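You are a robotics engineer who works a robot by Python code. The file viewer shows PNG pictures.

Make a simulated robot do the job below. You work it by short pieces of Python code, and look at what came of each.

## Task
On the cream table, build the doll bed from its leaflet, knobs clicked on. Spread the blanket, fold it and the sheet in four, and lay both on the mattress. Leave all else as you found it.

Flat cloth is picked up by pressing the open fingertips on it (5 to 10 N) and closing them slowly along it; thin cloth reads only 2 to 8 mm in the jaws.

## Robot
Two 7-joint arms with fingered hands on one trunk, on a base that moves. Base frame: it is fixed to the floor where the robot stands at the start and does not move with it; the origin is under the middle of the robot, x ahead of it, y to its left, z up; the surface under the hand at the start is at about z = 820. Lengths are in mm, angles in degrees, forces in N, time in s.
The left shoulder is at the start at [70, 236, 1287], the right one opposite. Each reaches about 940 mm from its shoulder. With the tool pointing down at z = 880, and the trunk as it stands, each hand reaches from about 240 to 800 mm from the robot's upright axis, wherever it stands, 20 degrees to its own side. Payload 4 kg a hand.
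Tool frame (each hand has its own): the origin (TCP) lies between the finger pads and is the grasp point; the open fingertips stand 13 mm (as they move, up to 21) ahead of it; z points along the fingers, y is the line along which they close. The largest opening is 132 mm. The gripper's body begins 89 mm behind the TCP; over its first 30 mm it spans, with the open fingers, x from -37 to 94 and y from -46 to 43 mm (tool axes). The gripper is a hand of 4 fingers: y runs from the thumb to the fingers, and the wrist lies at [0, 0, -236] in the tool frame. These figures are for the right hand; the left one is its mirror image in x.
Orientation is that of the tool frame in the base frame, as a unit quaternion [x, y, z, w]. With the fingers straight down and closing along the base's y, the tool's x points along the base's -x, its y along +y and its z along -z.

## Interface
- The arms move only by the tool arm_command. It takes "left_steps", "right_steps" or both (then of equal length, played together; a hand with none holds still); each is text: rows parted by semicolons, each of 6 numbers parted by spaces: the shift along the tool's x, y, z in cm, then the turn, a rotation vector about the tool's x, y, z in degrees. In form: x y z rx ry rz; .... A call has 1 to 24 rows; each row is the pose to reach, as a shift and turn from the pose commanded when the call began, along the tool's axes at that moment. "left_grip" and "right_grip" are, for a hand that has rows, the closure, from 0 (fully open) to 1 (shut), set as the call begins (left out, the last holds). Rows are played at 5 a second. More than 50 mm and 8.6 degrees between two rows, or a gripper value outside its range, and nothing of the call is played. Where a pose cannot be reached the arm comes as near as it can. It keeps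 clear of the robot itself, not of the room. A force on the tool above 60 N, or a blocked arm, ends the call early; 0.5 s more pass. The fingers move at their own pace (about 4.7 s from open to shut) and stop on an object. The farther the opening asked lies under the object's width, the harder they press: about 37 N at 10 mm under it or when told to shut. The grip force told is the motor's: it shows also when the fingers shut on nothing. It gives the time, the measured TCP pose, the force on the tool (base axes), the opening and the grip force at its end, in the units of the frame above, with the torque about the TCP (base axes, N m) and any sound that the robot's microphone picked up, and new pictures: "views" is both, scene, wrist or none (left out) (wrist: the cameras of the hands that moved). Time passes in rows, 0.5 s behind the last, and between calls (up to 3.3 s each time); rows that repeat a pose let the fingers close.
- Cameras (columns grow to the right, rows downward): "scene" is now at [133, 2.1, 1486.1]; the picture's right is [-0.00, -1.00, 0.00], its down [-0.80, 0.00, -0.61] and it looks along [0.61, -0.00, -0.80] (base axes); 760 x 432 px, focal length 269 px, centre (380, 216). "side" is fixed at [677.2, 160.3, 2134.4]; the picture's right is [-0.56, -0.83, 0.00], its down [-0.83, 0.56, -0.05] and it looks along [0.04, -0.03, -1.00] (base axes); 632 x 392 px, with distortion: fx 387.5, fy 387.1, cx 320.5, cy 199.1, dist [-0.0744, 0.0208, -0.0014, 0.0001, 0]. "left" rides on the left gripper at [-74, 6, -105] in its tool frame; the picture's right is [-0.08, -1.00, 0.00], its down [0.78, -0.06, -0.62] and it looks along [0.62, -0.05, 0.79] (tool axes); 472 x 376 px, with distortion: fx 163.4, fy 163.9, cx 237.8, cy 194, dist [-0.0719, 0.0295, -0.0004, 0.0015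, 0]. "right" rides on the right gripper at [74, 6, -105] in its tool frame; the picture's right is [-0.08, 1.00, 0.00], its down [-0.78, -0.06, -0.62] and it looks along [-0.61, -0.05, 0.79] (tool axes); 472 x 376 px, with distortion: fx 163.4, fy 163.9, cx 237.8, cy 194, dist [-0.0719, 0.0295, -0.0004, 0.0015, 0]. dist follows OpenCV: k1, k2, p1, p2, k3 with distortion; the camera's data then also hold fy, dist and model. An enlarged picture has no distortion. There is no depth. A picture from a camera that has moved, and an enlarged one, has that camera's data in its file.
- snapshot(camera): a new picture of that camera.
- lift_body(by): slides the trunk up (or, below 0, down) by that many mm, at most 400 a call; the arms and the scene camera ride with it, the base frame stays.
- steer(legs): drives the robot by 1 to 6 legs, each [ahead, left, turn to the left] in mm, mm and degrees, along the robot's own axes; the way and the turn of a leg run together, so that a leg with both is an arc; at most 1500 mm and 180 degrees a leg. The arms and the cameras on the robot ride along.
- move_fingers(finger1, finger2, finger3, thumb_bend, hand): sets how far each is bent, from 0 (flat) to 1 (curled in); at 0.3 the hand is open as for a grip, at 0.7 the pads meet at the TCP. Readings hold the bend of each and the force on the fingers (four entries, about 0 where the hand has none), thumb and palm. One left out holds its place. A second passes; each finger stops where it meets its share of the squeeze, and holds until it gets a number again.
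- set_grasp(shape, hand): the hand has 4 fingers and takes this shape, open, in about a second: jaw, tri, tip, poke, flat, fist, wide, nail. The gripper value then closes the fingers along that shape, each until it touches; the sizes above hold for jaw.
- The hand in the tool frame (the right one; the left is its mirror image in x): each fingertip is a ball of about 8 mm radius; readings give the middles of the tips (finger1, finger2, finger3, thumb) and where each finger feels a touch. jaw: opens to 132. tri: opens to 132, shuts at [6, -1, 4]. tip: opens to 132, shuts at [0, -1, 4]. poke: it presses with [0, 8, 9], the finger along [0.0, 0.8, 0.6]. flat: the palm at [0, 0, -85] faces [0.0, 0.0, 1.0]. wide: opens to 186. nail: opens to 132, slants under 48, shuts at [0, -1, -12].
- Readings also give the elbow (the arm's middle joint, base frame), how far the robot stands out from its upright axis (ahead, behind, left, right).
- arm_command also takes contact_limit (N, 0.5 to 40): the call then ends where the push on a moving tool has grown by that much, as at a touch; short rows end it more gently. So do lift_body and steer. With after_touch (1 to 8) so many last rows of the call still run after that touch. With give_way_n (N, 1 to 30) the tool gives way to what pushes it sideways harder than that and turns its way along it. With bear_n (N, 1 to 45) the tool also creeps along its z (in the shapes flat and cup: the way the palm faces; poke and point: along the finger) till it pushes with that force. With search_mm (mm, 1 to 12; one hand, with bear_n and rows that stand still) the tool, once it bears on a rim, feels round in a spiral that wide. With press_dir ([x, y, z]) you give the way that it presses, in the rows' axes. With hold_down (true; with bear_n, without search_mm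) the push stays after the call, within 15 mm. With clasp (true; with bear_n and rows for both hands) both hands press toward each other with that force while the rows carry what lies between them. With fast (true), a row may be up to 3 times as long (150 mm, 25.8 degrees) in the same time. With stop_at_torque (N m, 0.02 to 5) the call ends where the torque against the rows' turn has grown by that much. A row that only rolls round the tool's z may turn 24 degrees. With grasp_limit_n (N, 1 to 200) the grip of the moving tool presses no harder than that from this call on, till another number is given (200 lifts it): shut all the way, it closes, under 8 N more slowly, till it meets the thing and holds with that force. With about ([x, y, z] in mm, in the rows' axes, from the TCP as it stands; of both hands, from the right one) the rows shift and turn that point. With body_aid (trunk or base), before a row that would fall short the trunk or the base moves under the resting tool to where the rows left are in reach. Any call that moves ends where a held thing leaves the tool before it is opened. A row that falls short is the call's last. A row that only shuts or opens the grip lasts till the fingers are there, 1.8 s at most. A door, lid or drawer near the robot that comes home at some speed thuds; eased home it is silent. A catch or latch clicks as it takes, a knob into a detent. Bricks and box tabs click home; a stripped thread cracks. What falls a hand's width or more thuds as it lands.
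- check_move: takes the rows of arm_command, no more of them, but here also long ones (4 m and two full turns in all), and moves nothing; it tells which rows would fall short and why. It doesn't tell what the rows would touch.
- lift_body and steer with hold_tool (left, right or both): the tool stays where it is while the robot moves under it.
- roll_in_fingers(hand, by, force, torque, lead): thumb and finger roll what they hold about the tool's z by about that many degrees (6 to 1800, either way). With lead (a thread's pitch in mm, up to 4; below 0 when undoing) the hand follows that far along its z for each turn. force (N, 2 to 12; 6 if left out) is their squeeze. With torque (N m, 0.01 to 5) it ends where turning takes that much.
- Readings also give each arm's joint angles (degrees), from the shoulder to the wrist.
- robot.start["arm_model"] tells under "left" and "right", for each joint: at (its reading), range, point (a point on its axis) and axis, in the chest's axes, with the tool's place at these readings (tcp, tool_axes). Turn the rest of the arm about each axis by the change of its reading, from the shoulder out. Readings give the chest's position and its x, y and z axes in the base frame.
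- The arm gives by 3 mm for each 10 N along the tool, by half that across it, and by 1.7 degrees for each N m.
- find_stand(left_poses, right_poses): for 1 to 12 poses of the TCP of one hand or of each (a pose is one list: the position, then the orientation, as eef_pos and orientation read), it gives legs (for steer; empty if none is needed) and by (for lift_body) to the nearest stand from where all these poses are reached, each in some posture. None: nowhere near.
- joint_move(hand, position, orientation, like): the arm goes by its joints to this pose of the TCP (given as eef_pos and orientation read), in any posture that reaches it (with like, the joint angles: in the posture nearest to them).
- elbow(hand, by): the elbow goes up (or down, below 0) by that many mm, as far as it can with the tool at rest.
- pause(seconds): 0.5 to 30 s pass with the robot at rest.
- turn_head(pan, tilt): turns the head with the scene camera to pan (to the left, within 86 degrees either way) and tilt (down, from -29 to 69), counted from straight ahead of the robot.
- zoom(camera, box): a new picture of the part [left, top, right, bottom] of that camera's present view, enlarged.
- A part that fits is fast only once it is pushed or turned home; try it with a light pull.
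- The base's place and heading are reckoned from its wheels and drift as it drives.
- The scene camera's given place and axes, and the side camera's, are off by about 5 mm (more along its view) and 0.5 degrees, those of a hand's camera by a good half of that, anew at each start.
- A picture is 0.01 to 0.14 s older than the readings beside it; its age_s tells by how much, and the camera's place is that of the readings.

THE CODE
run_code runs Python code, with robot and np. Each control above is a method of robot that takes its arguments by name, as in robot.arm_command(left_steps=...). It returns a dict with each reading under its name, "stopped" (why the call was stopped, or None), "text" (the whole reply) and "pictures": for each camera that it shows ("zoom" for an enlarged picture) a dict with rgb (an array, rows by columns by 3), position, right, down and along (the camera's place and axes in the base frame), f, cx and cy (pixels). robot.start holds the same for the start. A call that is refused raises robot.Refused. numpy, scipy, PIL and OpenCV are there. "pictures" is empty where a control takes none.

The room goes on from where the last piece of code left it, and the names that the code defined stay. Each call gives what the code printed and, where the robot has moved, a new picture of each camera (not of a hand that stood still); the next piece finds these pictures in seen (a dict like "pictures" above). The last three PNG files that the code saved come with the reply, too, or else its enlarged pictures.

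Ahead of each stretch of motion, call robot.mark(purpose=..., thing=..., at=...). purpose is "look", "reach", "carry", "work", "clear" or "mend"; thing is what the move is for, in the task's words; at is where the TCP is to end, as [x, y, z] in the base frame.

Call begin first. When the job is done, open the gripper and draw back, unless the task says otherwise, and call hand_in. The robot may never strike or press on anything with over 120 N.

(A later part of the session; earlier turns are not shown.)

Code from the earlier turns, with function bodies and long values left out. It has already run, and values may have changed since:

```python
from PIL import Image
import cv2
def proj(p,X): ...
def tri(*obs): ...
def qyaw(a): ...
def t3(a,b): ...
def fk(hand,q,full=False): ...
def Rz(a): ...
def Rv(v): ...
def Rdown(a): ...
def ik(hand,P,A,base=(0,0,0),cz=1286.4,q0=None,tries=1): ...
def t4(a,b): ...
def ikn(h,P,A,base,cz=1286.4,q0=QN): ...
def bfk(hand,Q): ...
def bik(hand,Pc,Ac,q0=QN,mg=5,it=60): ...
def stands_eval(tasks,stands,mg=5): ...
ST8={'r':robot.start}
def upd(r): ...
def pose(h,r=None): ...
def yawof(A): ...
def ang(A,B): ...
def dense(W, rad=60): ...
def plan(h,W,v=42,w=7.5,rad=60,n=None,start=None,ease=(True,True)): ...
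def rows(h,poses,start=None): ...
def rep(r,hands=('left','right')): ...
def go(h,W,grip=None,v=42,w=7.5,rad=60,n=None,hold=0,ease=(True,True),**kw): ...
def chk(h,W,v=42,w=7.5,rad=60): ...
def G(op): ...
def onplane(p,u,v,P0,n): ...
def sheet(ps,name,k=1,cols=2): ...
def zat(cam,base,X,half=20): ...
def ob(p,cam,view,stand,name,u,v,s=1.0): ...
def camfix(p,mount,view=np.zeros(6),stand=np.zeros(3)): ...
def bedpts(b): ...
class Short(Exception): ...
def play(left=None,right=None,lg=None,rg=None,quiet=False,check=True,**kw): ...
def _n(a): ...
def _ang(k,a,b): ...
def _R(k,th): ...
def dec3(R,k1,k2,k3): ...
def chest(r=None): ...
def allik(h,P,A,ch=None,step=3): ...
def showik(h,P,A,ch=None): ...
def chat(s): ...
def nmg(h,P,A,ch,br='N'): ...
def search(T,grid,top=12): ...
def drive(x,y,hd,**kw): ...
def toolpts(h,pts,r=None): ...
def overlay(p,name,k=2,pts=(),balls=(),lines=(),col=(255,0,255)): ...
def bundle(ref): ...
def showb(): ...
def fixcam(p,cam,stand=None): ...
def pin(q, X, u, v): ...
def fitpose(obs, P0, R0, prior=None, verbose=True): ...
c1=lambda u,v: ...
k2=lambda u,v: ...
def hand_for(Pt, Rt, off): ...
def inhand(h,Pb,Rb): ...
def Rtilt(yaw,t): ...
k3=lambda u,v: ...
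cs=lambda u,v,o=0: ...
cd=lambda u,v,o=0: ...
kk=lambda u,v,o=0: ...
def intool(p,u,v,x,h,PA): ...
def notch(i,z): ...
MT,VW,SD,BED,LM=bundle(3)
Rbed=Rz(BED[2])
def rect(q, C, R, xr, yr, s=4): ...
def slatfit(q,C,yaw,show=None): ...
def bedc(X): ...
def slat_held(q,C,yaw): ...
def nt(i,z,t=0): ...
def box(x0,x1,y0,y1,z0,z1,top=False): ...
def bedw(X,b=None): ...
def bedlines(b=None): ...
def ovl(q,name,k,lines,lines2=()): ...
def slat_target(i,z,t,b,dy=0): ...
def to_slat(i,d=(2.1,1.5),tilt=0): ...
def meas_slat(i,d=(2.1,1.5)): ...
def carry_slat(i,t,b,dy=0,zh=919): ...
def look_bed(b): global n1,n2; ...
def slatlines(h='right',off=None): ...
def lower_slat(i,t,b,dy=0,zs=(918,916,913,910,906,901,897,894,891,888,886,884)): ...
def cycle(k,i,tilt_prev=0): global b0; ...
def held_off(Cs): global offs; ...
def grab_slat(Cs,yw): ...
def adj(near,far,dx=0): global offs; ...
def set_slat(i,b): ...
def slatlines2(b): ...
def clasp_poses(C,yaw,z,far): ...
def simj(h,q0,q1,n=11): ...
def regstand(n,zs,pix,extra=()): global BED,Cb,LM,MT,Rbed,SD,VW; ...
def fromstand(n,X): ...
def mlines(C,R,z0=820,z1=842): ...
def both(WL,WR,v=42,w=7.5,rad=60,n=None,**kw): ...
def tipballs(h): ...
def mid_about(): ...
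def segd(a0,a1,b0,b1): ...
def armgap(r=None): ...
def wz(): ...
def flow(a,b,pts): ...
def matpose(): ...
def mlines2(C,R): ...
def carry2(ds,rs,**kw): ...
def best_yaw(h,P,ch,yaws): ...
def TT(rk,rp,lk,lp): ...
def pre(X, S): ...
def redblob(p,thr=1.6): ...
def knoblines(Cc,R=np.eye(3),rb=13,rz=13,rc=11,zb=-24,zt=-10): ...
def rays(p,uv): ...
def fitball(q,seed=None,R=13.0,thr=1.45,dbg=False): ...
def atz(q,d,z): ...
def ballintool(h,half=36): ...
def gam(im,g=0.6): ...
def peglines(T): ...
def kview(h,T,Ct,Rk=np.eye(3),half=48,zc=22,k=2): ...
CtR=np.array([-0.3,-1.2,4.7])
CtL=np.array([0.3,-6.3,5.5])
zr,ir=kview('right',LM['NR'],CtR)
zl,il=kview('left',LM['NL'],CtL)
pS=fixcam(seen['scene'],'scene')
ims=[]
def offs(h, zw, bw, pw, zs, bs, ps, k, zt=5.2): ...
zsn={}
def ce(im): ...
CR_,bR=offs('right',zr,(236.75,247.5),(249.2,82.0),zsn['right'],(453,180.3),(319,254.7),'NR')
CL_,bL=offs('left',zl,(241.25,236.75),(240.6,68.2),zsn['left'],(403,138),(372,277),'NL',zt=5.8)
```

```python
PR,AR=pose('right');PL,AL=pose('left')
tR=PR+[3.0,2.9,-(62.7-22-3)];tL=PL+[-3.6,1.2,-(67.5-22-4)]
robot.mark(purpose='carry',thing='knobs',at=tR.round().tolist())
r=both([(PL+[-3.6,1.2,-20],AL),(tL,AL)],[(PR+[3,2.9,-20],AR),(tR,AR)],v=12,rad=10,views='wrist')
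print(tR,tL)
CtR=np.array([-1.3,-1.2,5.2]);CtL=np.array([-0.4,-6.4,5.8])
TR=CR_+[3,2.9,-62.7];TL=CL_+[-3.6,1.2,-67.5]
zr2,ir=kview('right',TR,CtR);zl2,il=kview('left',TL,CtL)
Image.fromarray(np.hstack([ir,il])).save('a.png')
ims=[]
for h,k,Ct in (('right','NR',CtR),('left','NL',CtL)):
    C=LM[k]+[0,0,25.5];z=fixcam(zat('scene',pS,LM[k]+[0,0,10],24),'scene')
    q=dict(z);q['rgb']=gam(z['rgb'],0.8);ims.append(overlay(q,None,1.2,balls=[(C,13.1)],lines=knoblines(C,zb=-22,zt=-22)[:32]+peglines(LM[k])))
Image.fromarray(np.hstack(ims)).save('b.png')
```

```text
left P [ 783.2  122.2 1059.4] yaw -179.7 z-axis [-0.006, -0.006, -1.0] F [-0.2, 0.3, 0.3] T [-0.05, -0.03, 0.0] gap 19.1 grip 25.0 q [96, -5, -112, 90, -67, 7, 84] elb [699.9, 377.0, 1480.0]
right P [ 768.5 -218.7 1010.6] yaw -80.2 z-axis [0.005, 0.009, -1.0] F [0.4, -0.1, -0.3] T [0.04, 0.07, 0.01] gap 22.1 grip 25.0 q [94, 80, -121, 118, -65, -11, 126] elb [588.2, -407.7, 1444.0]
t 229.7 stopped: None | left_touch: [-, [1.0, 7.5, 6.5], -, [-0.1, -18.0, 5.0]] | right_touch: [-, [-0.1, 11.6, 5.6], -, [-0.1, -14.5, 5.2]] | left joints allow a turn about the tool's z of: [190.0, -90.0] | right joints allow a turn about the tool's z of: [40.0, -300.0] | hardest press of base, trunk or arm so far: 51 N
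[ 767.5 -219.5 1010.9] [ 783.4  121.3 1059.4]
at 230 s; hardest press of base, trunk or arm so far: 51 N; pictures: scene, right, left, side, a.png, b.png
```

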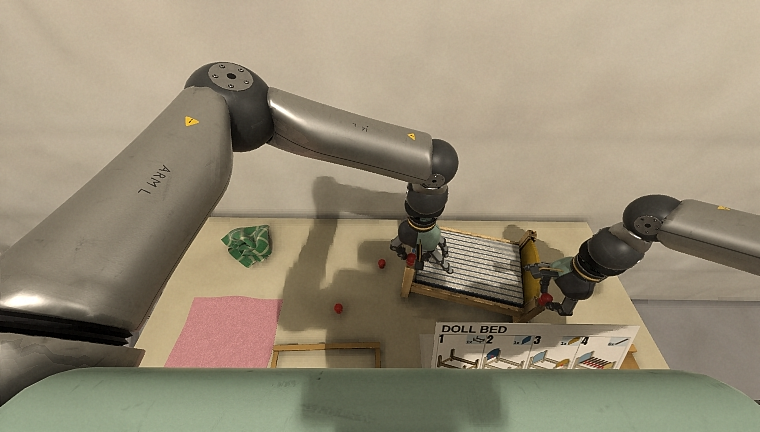

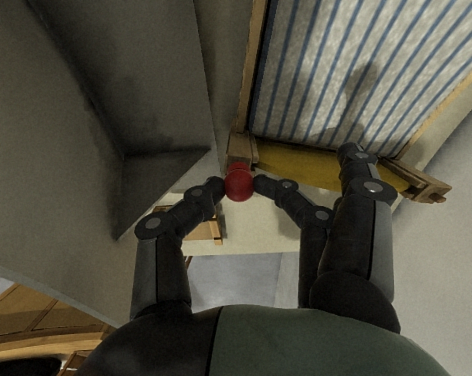

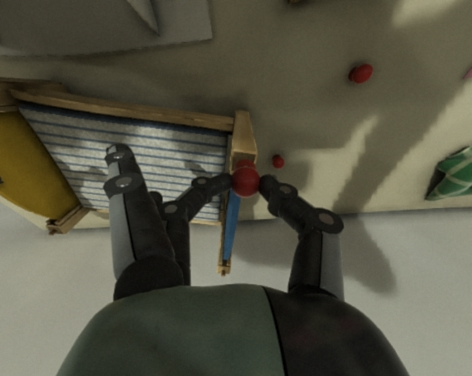

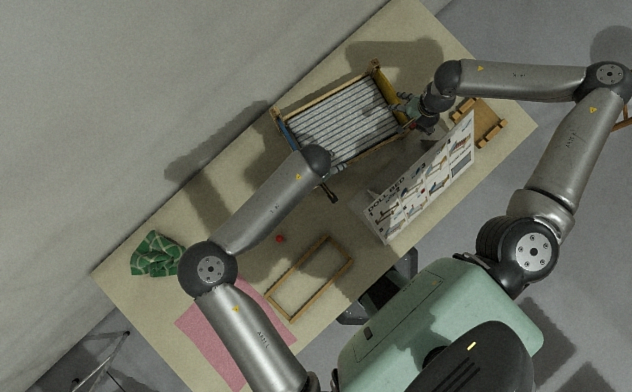

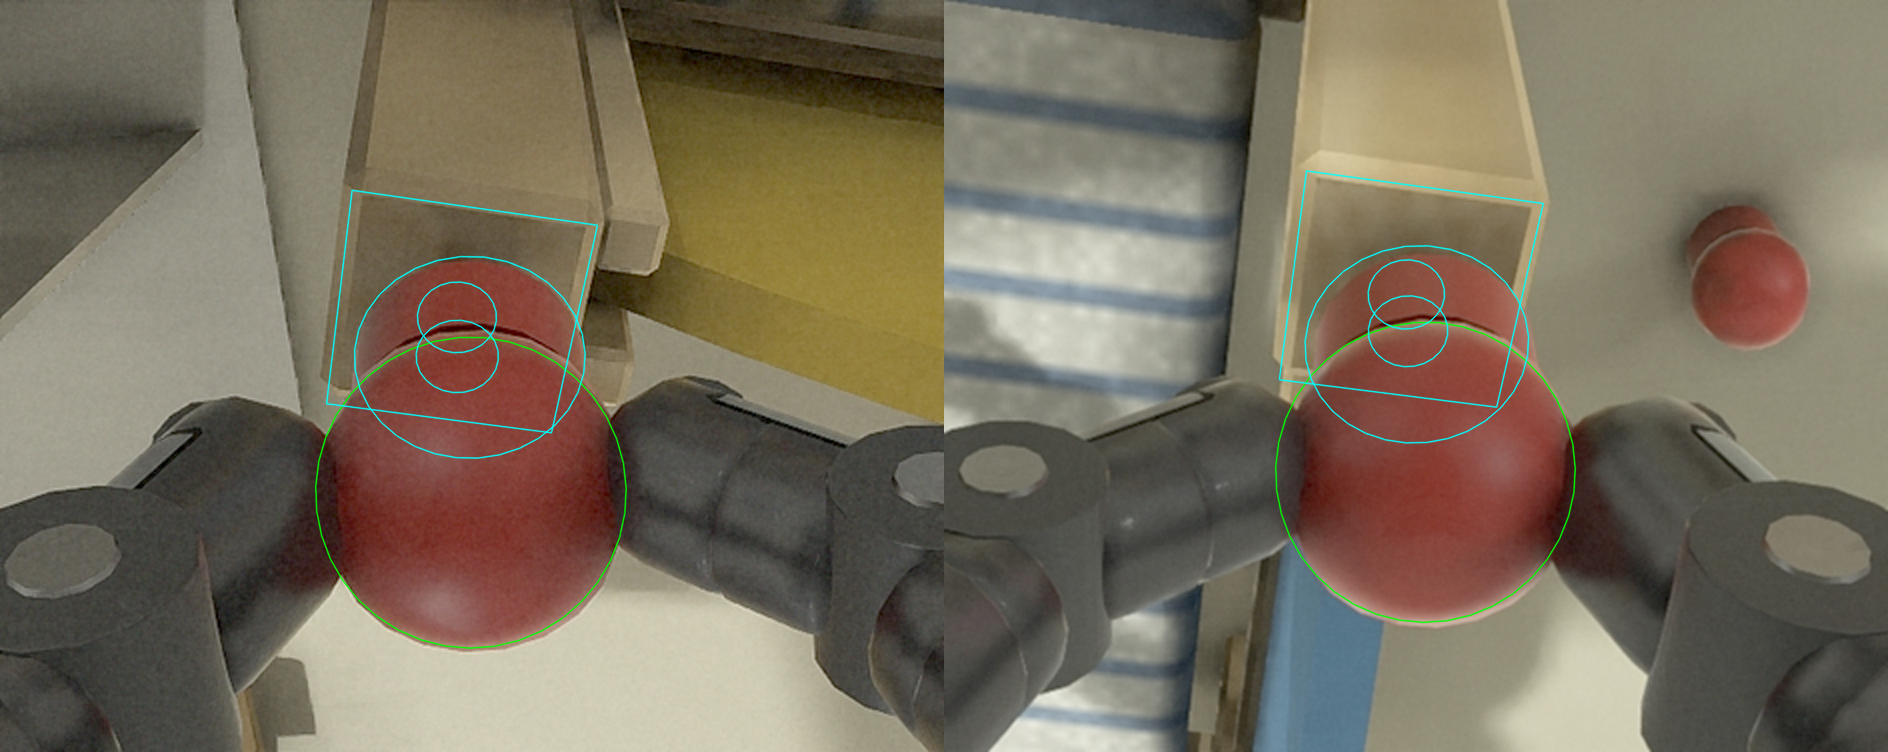

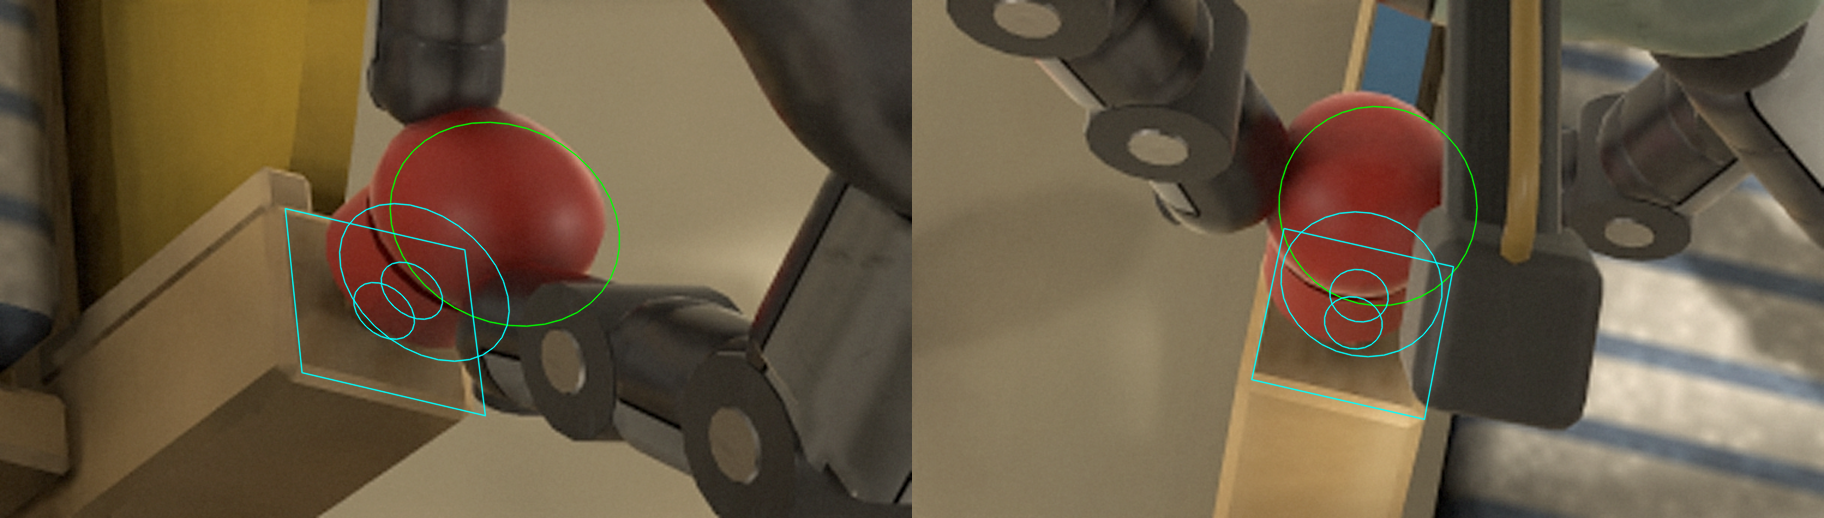

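```python
PR,AR=pose('right');c=np.array([-1.2,-1.1,0])
robot.mark(purpose='work',thing='knob',at=(PR+c+[0,0,-11]).round().tolist())
r=play(right=[(PR+c+[0,0,-z],AR) for z in (0.5,2,4,6,8,10,12,13.5)],contact_limit=5,views='wrist')
print(PR,r['right_fingertips'],r['right_finger forces'])
```

```text
right P [ 766.9 -219.3 1001.2] yaw -80.2 z-axis [0.005, 0.009, -1.0] F [0.6, 0.5, 1.6] T [0.07, 0.04, 0.0] gap 22.3 grip 24.7 q [93, 80, -121, 117, -64, -12, 125] elb [590.0, -407.1, 1441.9]
t 231.9 stopped: stopped in row 8 (right hand): the force on the tool changed by as much as was asked; the commanded pose now lies on the row's line, as far along as the tool got | left_touch: [-, [-0.5, 7.8, 6.0], -, [-0.5, -18.0, 5.2]] | right_touch: [-, [-0.8, 12.0, 6.0], -, [-0.3, -14.3, 4.0]] | right joints allow a turn about the tool's z of: [40.0, -300.0] | hardest press of base, trunk or arm so far: 51 N | stopped in row 8 (right hand): the force on the tool changed by as much as was asked; the commanded pose now lies on the row's line, as far along as the tool got
[ 768.5 -218.7 1010.6] [[23.0, 79.0, 4.3], [-0.4, 17.0, 5.6], [-22.7, 87.6, -0.5], [-0.1, -20.6, 2.9]] [0.0, 23.2, 0.0, 0.1, 22.9, 0.1]
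at 232 s; hardest press of base, trunk or arm so far: 51 N; pictures: scene, right, side
```

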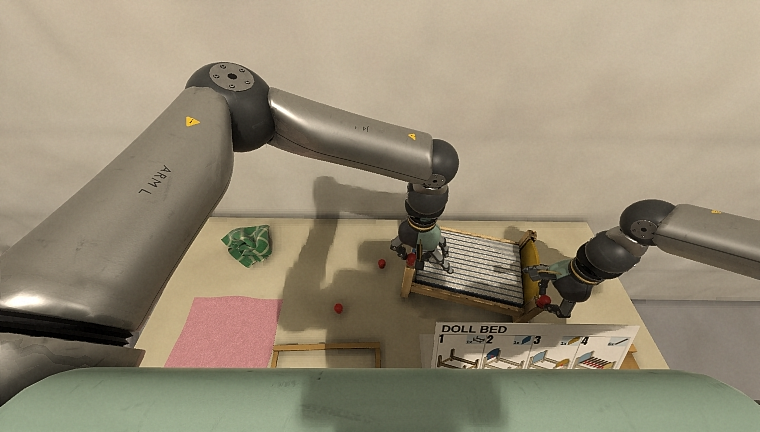

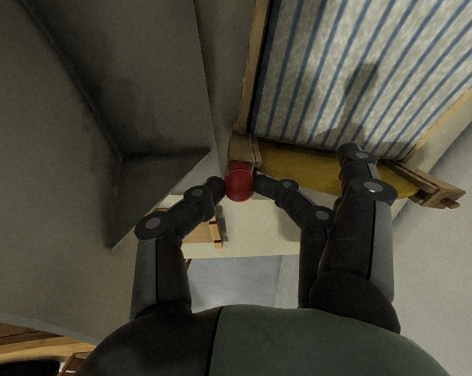

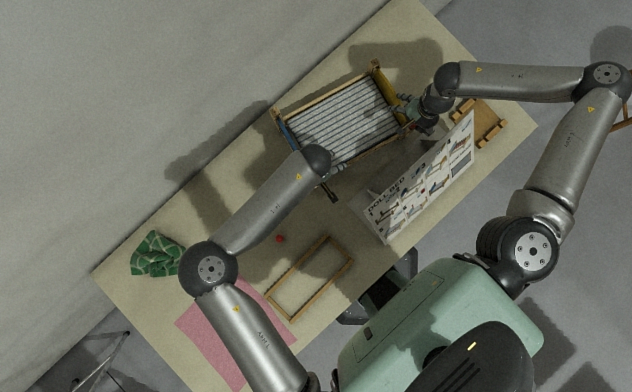

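```python
r=upd(robot.arm_command(right_steps='; '.join(['0 0 0 0 0 0']*6),bear_n=26,views='wrist'));rep(r,['right'])
print(r['right_fingertips'],r['right_finger forces'])
z=fixcam(zat('scene',pS,LM['NR']+[0,0,5],24),'scene');q=dict(z);q['rgb']=gam(z['rgb'],0.8);C=LM['NR']+[0,0,14]
overlay(q,'a.png',1.2,balls=[(C,13.1)],lines=knoblines(C,zb=-22,zt=-22)[:32]+peglines(LM['NR']));
```

```text
right P [ 766.8 -218.7  997.6] yaw -80.2 z-axis [0.008, 0.009, -1.0] F [-2.6, -0.8, 24.7] T [0.04, 0.18, 0.0] gap 23.9 grip 25.6 q [92, 79, -121, 116, -63, -12, 125] elb [593.1, -405.0, 1440.8]
t 233.2 stopped: None | left_mean force: [-0.23, 0.54, 0.34] | left_touch: [-, [-0.4, 8.3, 5.8], -, [-0.6, -18.3, 3.4]] | right_mean force: [-1.54, -0.31, 18.24] | right_touch: [-, [0.1, 11.5, 4.1], -, [0.5, -14.4, 4.3]] | right joints allow a turn about the tool's z of: [40.0, -300.0] | heard: snap | hardest press of base, trunk or arm so far: 51 N
[[23.0, 79.0, 4.3], [-0.3, 16.8, 3.4], [-22.7, 87.6, -0.5], [0.0, -20.4, 2.1]] [0.1, 26.8, 0.0, 0.0, 33.8, 0.1]
at 233 s; hardest press of base, trunk or arm so far: 51 N; pictures: scene, right, side, a.png
```

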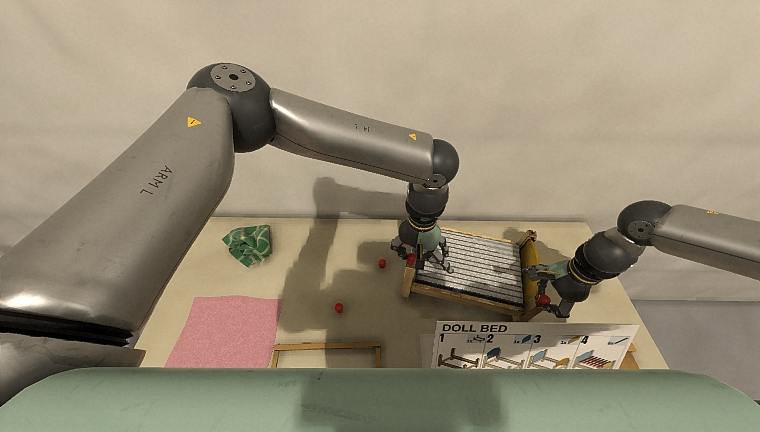

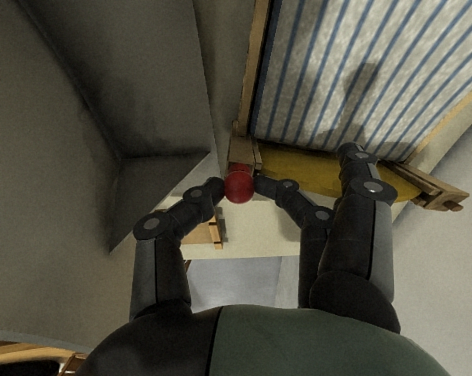

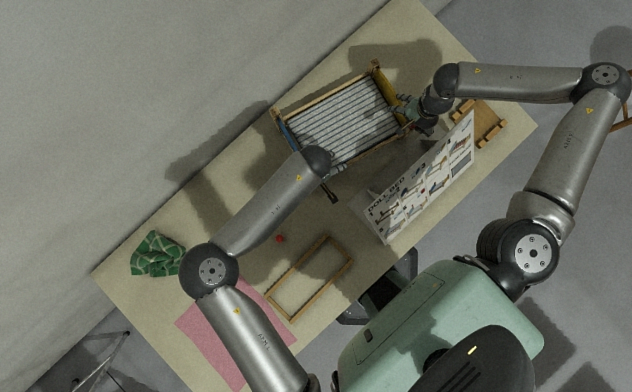

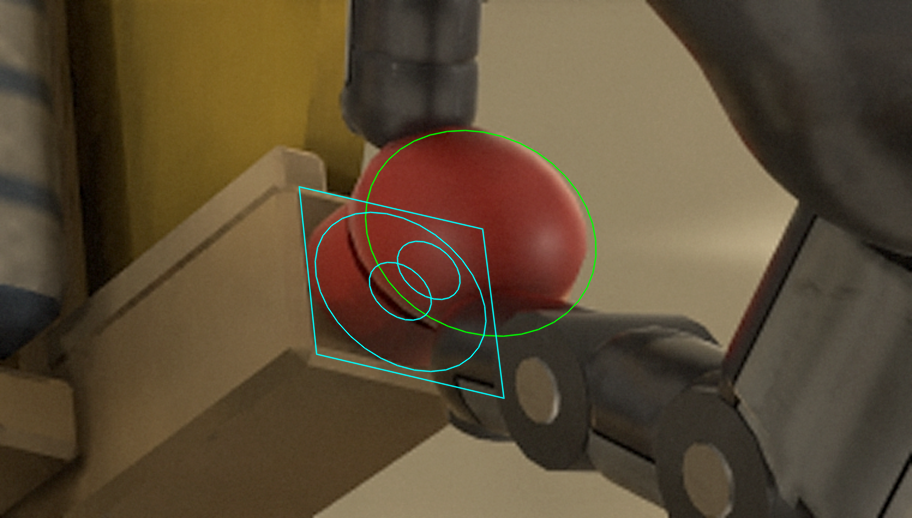

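```python
r=upd(robot.pause(seconds=0.5));rep(r,['right'])
F=r['right_contact_force'][2];up=max(F,0)*0.3+3.0
print(up)
r=upd(robot.arm_command(right_steps='; '.join('0 0 %.3f 0 0 0'%(-up*s/10) for s in (0.4,0.7,1,1)),views='none'));rep(r,['right']);print(r['right_fingertips'])
```

```text
right P [ 766.9 -218.7  997.5] yaw -80.2 z-axis [0.006, 0.008, -1.0] F [-2.8, -0.7, 24.6] T [0.05, 0.18, 0.0] gap 24.2 grip 24.6 q [92, 79, -121, 116, -63, -12, 125] elb [593.1, -405.0, 1440.8]
t 233.8 stopped: None | left_mean force: [-0.24, 0.59, 0.31] | left_touch: [-, [-0.3, 8.0, 6.0], -, [0.6, -18.5, 5.1]] | right_mean force: [-2.7, -0.66, 24.75] | right_touch: [-, [0.1, 11.9, 4.6], -, [-0.2, -14.1, 4.5]] | hardest press of base, trunk or arm so far: 51 N
10.379999999999999
right P [ 767.1 -218.9  999.3] yaw -80.2 z-axis [0.007, 0.012, -1.0] F [0.7, 2.8, 1.8] T [0.08, -0.03, -0.01] gap 23.9 grip 25.2 q [92, 80, -120, 117, -63, -12, 125] elb [590.0, -407.0, 1441.1]
t 234.6 stopped: None | left_touch: [-, [-0.3, 7.1, 6.0], -, [0.6, -18.6, 5.4]] | right_touch: [-, [-0.3, 12.3, 6.2], -, [0.5, -14.3, 5.1]] | right joints allow a turn about the tool's z of: [40.0, -300.0] | hardest press of base, trunk or arm so far: 51 N
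[[23.0, 79.0, 4.3], [-0.1, 16.3, 4.4], [-22.7, 87.6, -0.5], [0.0, -20.4, 2.1]]
at 235 s; hardest press of base, trunk or arm so far: 51 N; pictures: scene, side
```

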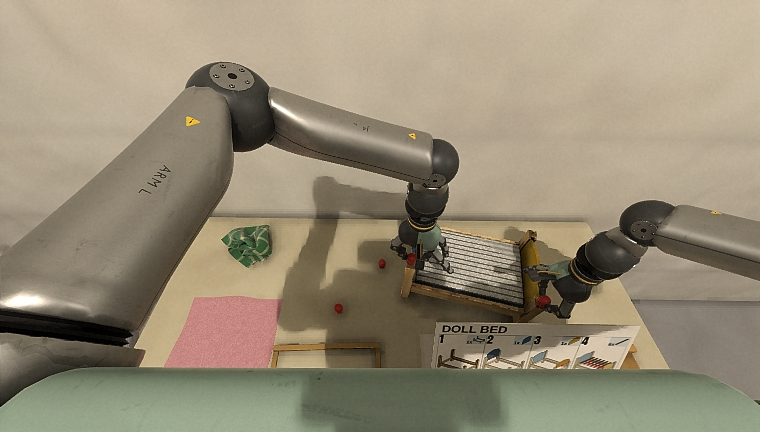

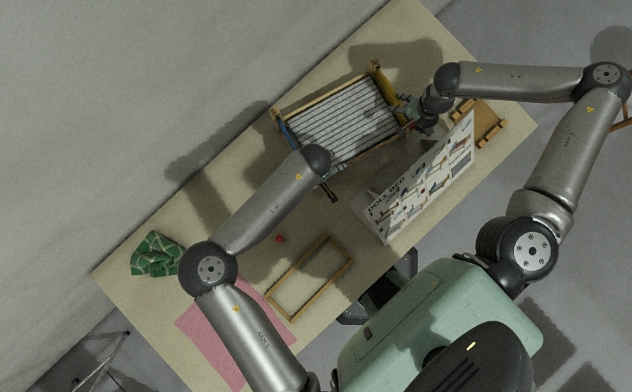

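```python
r=upd(robot.arm_command(right_steps='0 0 -0.13 0 0 0; 0 0 -0.26 0 0 0; 0 0 -0.26 0 0 0; 0 0 -0.26 0 0 0',views='none'));rep(r,['right']);print(r['right_fingertips'])
```

```text
right P [ 766.6 -219.4 1000.3] yaw -80.2 z-axis [0.006, 0.01, -1.0] F [1.1, 1.8, -4.3] T [0.06, 0.03, 0.0] gap 23.2 grip 25.0 q [92, 80, -120, 117, -64, -12, 125] elb [589.1, -406.9, 1441.1]
t 235.6 stopped: None | left_mean force: [0.03, 0.36, 0.4] | left_touch: [-, [0.9, 8.2, 6.5], -, [-0.4, -17.8, 5.3]] | right_mean force: [1.23, 2.08, -3.27] | right_touch: [-, [-0.4, 12.1, 5.9], -, [0.0, -13.2, 3.8]] | right joints allow a turn about the tool's z of: [40.0, -300.0] | hardest press of base, trunk or arm so far: 51 N
[[23.0, 79.0, 4.3], [-0.3, 17.0, 4.2], [-22.7, 87.6, -0.5], [0.0, -20.4, 2.1]]
at 236 s; hardest press of base, trunk or arm so far: 51 N; pictures: scene, side
```

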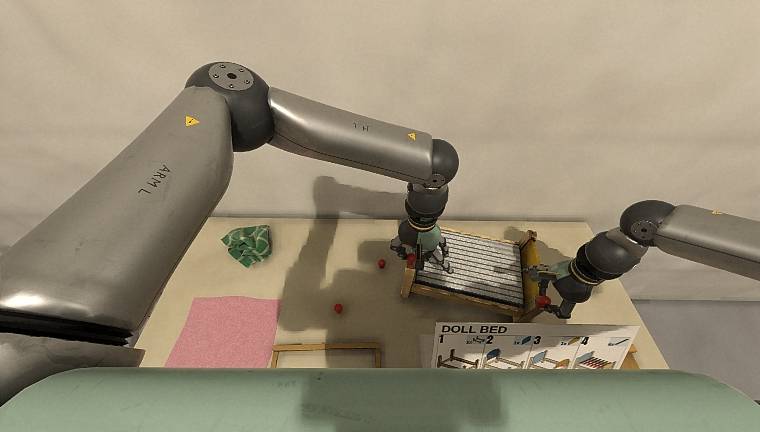

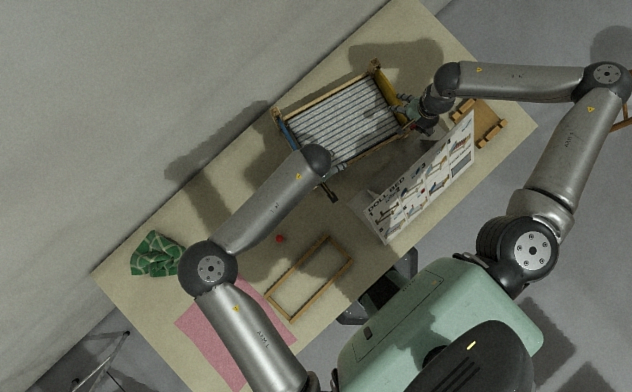

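```python
PR,AR=pose('right')
robot.mark(purpose='clear',thing='knob',at=(PR+[20,20,75]).round().tolist())
P1=PR+[0,0,-1.5]
r=play(right=[(P1,AR),(P1,AR)]+plan('right',[(P1+[0,0,40],AR),(PR+[25,25,78],Rdown(-65))],v=30,rad=25,start=(P1,AR)),rg=G(48),views='none')
PL,AL=pose('left');c=np.array([-0.5,-1.3,0])
robot.mark(purpose='work',thing='knob',at=(PL+c+[0,0,-12]).round().tolist())
r=play(left=[(PL+c+[0,0,-z],AL) for z in (0.5,2,4,6,8,10,12,14,15.5)],contact_limit=5,views='wrist')
print(PL,r['left_fingertips'],r['left_finger forces'])
```

```text
right P [ 792.2 -194.5 1079.3] yaw -64.7 z-axis [-0.003, -0.005, -1.0] F [0.3, 0.0, -0.4] T [0.02, 0.05, 0.01] gap 47.4 grip 0.0 q [100, 76, -112, 120, -78, -5, 118] elb [607.9, -398.1, 1460.0]
t 237.5 stopped: None | left_touch: [-, [0.7, 7.8, 6.7], -, [-0.5, -18.5, 4.7]] | right joints allow a turn about the tool's z of: [50.0, -290.0] | hardest press of base, trunk or arm so far: 51 N
left P [ 784.1  120.2 1058.1] yaw -179.7 z-axis [-0.006, -0.004, -1.0] F [0.1, 0.2, 1.3] T [-0.03, 0.02, 0.0] gap 19.1 grip 25.0 q [96, -5, -112, 89, -67, 7, 84] elb [700.0, 374.0, 1479.1]
t 238.9 stopped: stopped in row 5 (left hand): the force on the tool changed by as much as was asked; the commanded pose now lies on the row's line, as far along as the tool got | left_touch: [-, [-0.1, 7.5, 5.8], -, [0.2, -18.6, 4.1]] | left joints allow a turn about the tool's z of: [190.0, -90.0] | hardest press of base, trunk or arm so far: 51 N | stopped in row 5 (left hand): the force on the tool changed by as much as was asked; the commanded pose now lies on the row's line, as far along as the tool got
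[ 783.1  121.5 1059.8] [[-23.0, 89.6, -0.9], [-0.4, 12.5, 5.0], [22.5, 76.6, 3.0], [-0.5, -23.5, 2.9]] [0.0, 22.7, 0.1, 0.0, 23.1, 0.0]
at 239 s; hardest press of base, trunk or arm so far: 51 N; pictures: scene, right, side
```

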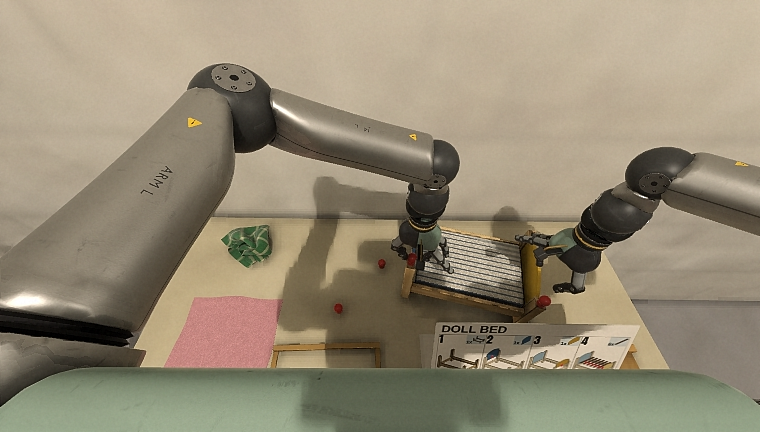

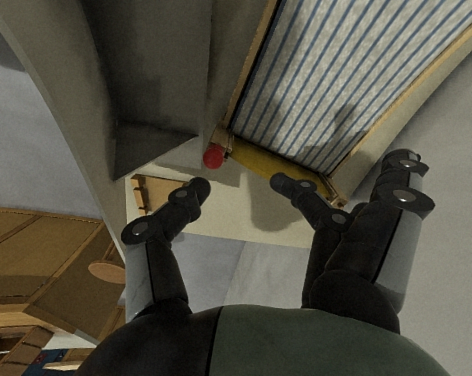

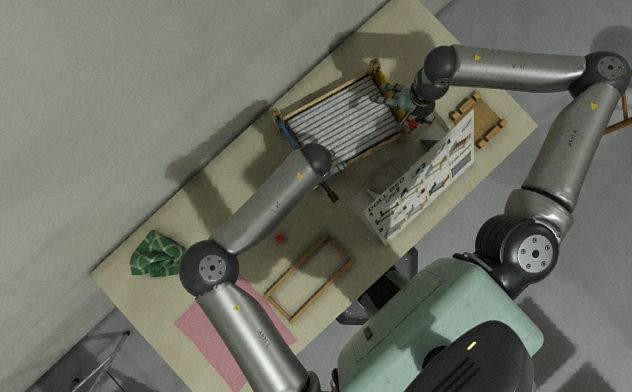

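```python
zl3,il=kview('left',TL,CtL)
z=fixcam(zat('scene',pS,LM['NL']+[0,0,10],24),'scene');q=dict(z);q['rgb']=gam(z['rgb'],0.8);C=LM['NL']+[0,0,22]
i2=overlay(q,None,752/432,balls=[(C,13.1)],lines=knoblines(C,zb=-22,zt=-22)[:32]+peglines(LM['NL']))
Image.fromarray(np.hstack([il,i2[:752,200:1100]])).save('a.png')
P,A=pose('left');print(P+A@(CtL+[0,0,22]),TL)
```

```text
[ 783.5  126.5 1030.3] [ 783.   127.7 1027.6]
at 239 s; hardest press of base, trunk or arm so far: 51 N; pictures: a.png
```

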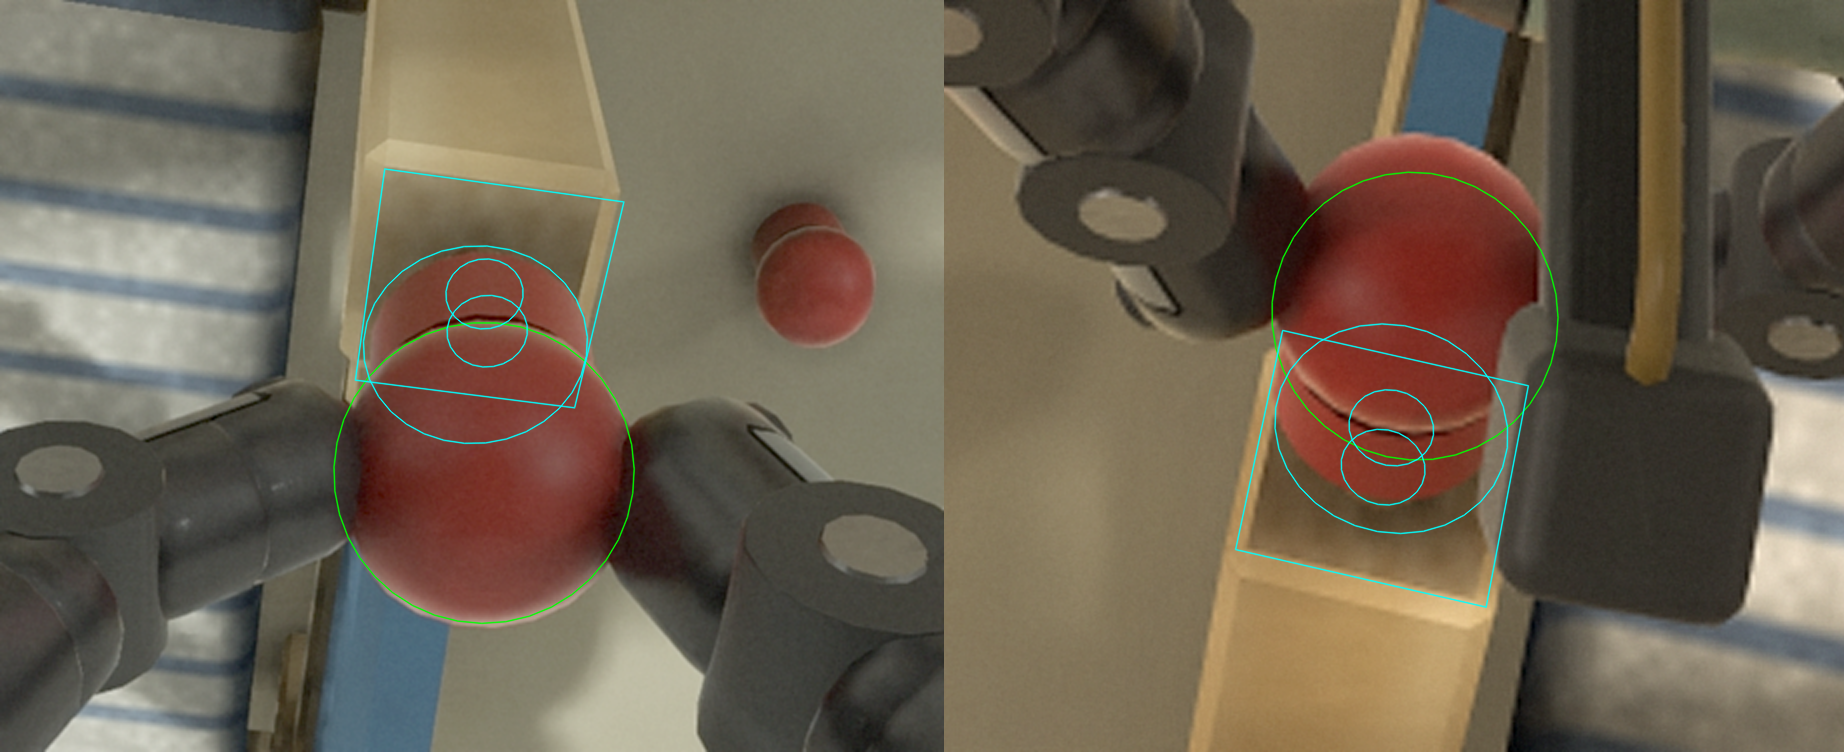

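```python
PL,AL=pose('left');c=np.array([-3.0,0.7,0])
r=play(left=[(PL+c*0.4+[0,0,1.2],AL),(PL+c+[0,0,1.2],AL),(PL+c+[0,0,0.8],AL)]+[(PL+c+[0,0,-z],AL) for z in (1,3,5,7,9,11,12.5)],contact_limit=5,views='none')
print(PL)
```

```text
left P [ 780.8  120.3 1049.5] yaw -179.7 z-axis [-0.004, -0.006, -1.0] F [0.6, -1.1, 2.0] T [-0.02, 0.02, 0.0] gap 19.1 grip 24.6 q [95, -5, -113, 89, -66, 6, 84] elb [700.0, 375.0, 1472.9]
t 241.6 stopped: stopped in row 10 (left hand): the force on the tool changed by as much as was asked; the commanded pose now lies on the row's line, as far along as the tool got | left_touch: [-, [0.3, 9.1, 6.2], -, [0.1, -18.3, 4.6]] | left joints allow a turn about the tool's z of: [190.0, -90.0] | hardest press of base, trunk or arm so far: 51 N | stopped in row 10 (left hand): the force on the tool changed by as much as was asked; the commanded pose now lies on the row's line, as far along as the tool got
[ 784.1  120.2 1058.1]
at 242 s; hardest press of base, trunk or arm so far: 51 N; pictures: scene, left, side
```

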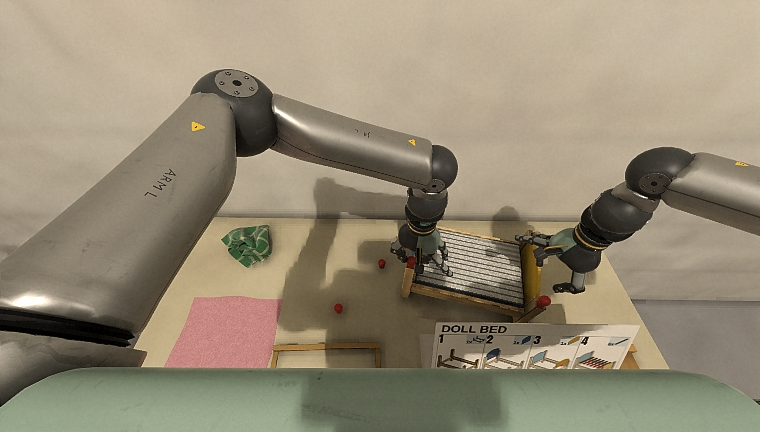

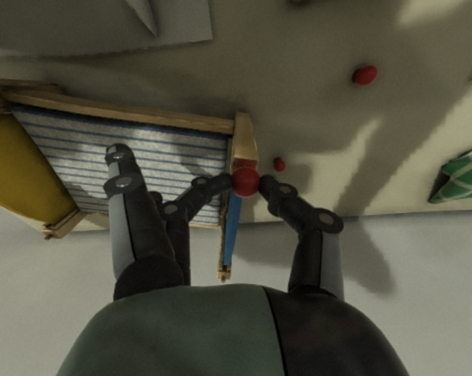

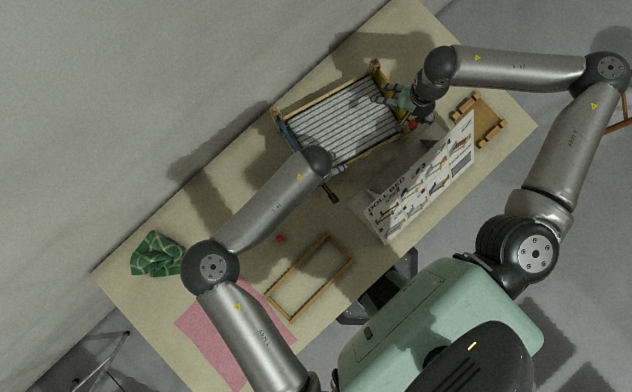

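```python
def presshome(h,F=26,n=6):
    r=upd(robot.arm_command(**{h+'_steps':'; '.join(['0 0 0 0 0 0']*n)},bear_n=F,views='none'));rep(r,[h]);return r
def lightpull(h):
    F=ST8['r'][h+'_contact_force'][2];up=(max(F,0)+3.0)*0.45
    r=upd(robot.arm_command(**{h+'_steps':'; '.join('0 0 %.3f 0 0 0'%(-up*s/10) for s in (0.4,0.75,1,1,1))},views='none'));rep(r,[h]);return r
r=presshome('left')
if 'snap' in r['text'] or 'click' in r['text']: r=lightpull('left')
```

```text
left P [ 780.9  120.1 1046.8] yaw -179.4 z-axis [0.0, -0.004, -1.0] F [0.1, 0.8, 25.3] T [0.07, 0.0, -0.01] gap 20.7 grip 24.8 q [95, -6, -113, 88, -66, 5, 84] elb [701.0, 373.1, 1469.8]
t 242.9 stopped: None | left_mean force: [0.76, -0.01, 19.21] | left_touch: [-, [-0.3, 7.9, 6.2], -, [-0.7, -18.5, 5.0]] | right_mean force: [0.41, -0.22, -0.27] | left joints allow a turn about the tool's z of: [180.0, -90.0] | heard: snap | hardest press of base, trunk or arm so far: 51 N
left P [ 780.5  120.2 1048.3] yaw -179.7 z-axis [-0.004, -0.006, -1.0] F [2.0, -1.5, -2.2] T [-0.13, 0.0, -0.01] gap 20.2 grip 24.4 q [95, -5, -113, 89, -67, 5, 84] elb [701.0, 375.9, 1470.9]
t 244.0 stopped: None | left_mean force: [1.86, -1.7, -1.62] | left_touch: [-, [0.3, 7.8, 5.9], -, [0.3, -17.9, 5.2]] | right_mean force: [0.36, -0.17, -0.28] | left joints allow a turn about the tool's z of: [190.0, -90.0] | hardest press of base, trunk or arm so far: 51 N
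at 244 s; hardest press of base, trunk or arm so far: 51 N; pictures: scene, side
```

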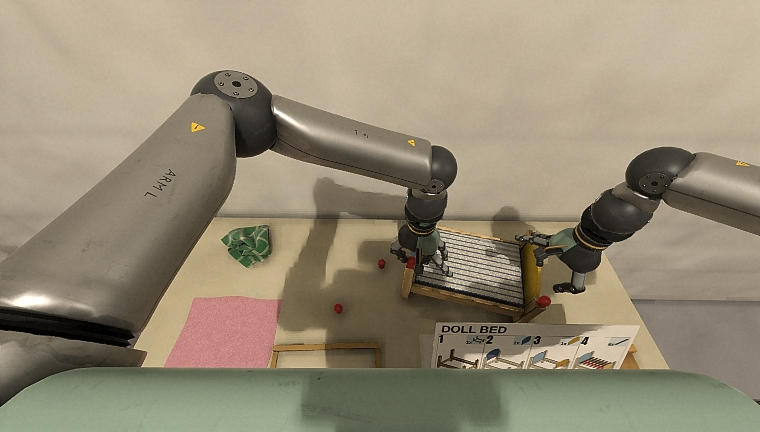

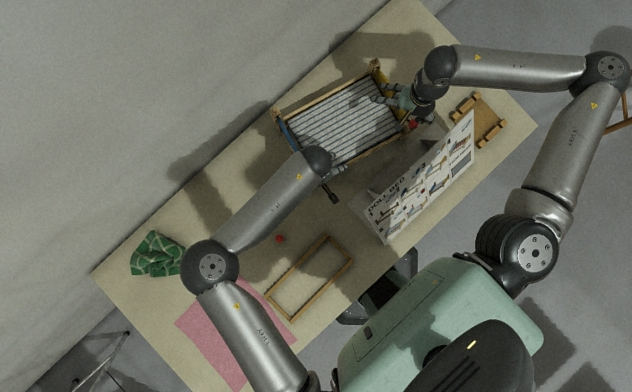

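```python
PR,AR=pose('right');PL,AL=pose('left')
P1=PL+[0,0,-1.0]
tL=np.array([745,640,1010.]);hk=np.array([870,216.5,845.3])+[0,0,48]
pl=[(P1,AL),(P1,AL)]+plan('left',[(P1+[0,0,45],AL),(np.array([770,300,1095.]),Rdown(184)),(tL,Rdown(195))],v=40,rad=30,start=(P1,AL),n=19)
pr=[(PR,AR)]*3+plan('right',[(np.array([872,0,1092.]),Rdown(-52)),(np.array([872,222,1090.]),Rdown(-45)),(hk,Rdown(-45))],v=42,rad=50,n=18)
print(max(np.linalg.norm(b[0]-a[0]) for a,b in zip(pr[:-1],pr[1:])),max(np.linalg.norm(b[0]-a[0]) for a,b in zip(pl[:-1],pl[1:])),min(np.linalg.norm((a[0]-b[0])[:2]) for a,b in zip(pl,pr)))
print([p[0].round().tolist() for p in pr[8:16]])
robot.mark(purpose='reach',thing='knob',at=hk.round().tolist())
r=play(left=pl,right=pr,lg=G(48),views='wrist');print(armgap())
```

```text
36.68301036139937 32.104009595264586 295.7306385236928
[[866.0, -7.0, 1091.0], [871.0, 29.0, 1092.0], [872.0, 66.0, 1091.0], [872.0, 102.0, 1091.0], [872.0, 139.0, 1091.0], [872.0, 176.0, 1090.0], [872.0, 209.0, 1078.0], [872.0, 221.0, 1044.0]]
left P [ 744.5  640.4 1010.6] yaw -165.2 z-axis [-0.004, -0.002, -1.0] F [-0.2, 0.3, 0.8] T [-0.06, -0.02, 0.0] gap 48.8 grip 0.1 q [96, 60, -122, 91, -62, 2, 35] elb [493.8, 689.1, 1456.1]
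right P [870.2 216.7 892.5] yaw -45.0 z-axis [-0.001, -0.002, -1.0] F [0.2, -0.1, -0.2] T [0.04, 0.05, 0.0] gap 47.4 grip 0.1 q [77, 0, -120, 59, -58, 2, 120] elb [761.9, -3.0, 1357.0]
t 250.4 stopped: None | left joints allow a turn about the tool's z of: [210.0, -140.0] | right joints allow a turn about the tool's z of: [160.0, -310.0] | hardest press of base, trunk or arm so far: 51 N
440
at 250 s; hardest press of base, trunk or arm so far: 51 N; pictures: scene, right, left, side
```

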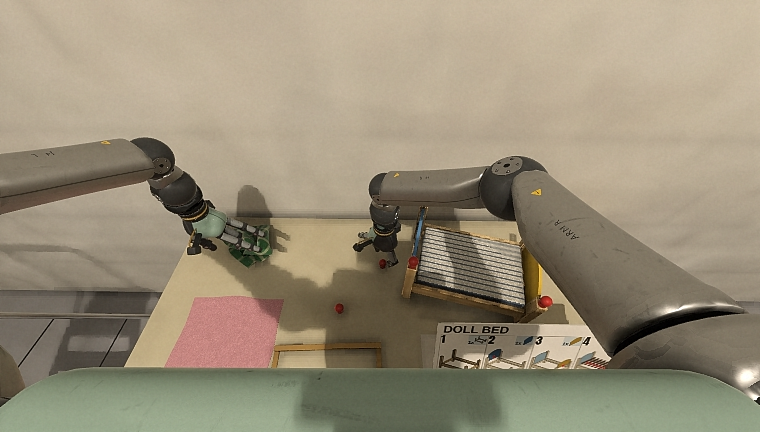

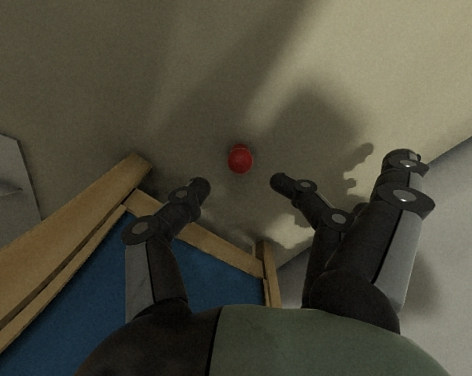

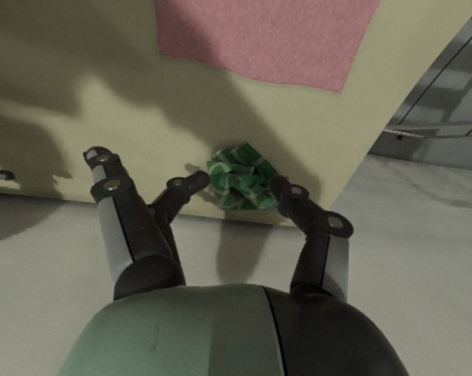

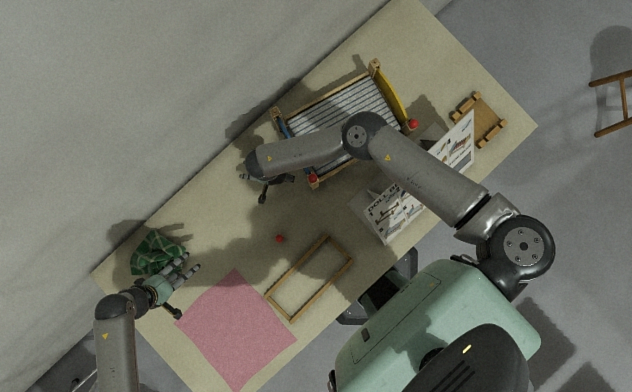

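```python
def measure_knob(h,guess,z0=845.3):
    p=fixcam(robot.snapshot(camera=h)['pictures'][h],h);z=fixcam(zat(h,p,guess,30),h)
    d,th,C,fr=fitball(z,seed=proj(z,guess)[0]);X=atz(z,d,z0);print('by size',C.round(1),'at z',X.round(1),round(fr,2));return X,z,C
def pickknob(h,X):
    P,A=pose(h);tips=np.array(ST8['r'][h+'_fingertips']);ym=(tips[1,1]+tips[3,1])/2
    g=X-A@[0,ym,5.0];robot.mark(purpose='reach',thing='knob',at=g.round().tolist())
    r=go(h,[(np.r_[g[:2],g[2]+22],A),(g,A)],v=16,rad=10)
    z,ct,C=ballintool(h,44)
    if abs(ct[0])>2.5 or abs(ct[1]-ym)>4: print('off');return z,C
    r=upd(robot.arm_command(**{h+'_steps':'0 0 0 0 0 0',h+'_grip':1.0},grasp_limit_n=25,views='none'));rep(r,[h]);print(r[h+'_fingertips'])
    return z,C
X,z,C=measure_knob('right',np.array([870,216.5,845.3]))
if np.linalg.norm(X[:2]-[870,216.5])<8:
    pickknob('right',X)
    zr,ir=kview('right',LM['FR'],np.array([-0.3,-1.2,5.2]));Image.fromarray(ir).save('a.png')
```

```text
by size [870.1 217.1 847.1] at z [870.7 216.4 845.3] 0.69
right P [871.6 217.1 850.9] yaw -45.0 z-axis [-0.001, -0.002, -1.0] F [0.3, -0.1, -0.1] T [0.04, 0.05, 0.0] gap 47.4 grip 0.1 q [71, -4, -122, 50, -55, 4, 115] elb [746.0, 15.0, 1327.1]
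t 251.9 stopped: None | right joints allow a turn about the tool's z of: [170.0, -300.0] | hardest press of base, trunk or arm so far: 51 N
right ball in tool [ 0.7 -1.5  5.7] inl 0.66 tips [[22.7, 102.3, -12.7], [-0.3, 31.5, 5.3], [-23.5, 100.5, -10.0], [-0.2, -33.9, 2.0]]
right P [871.3 217.2 850.8] yaw -45.0 z-axis [-0.001, -0.002, -1.0] F [0.2, -0.2, -0.1] T [0.04, 0.05, 0.0] gap 22.1 grip 25.1 q [71, -4, -122, 50, -55, 4, 116] elb [746.0, 15.0, 1327.1]
t 253.8 stopped: None | left_mean force: [-0.05, 0.26, 0.62] | right_mean force: [0.25, -0.19, 0.01] | right_touch: [-, [0.4, 12.2, 5.8], -, [-0.5, -13.7, 4.5]] | right joints allow a turn about the tool's z of: [170.0, -300.0] | hardest press of base, trunk or arm so far: 51 N
[[22.2, 93.5, -5.2], [-0.2, 17.6, 5.6], [-22.8, 90.4, -2.9], [-0.6, -19.8, 2.9]]
at 254 s; hardest press of base, trunk or arm so far: 51 N; pictures: scene, right, side, a.png
```

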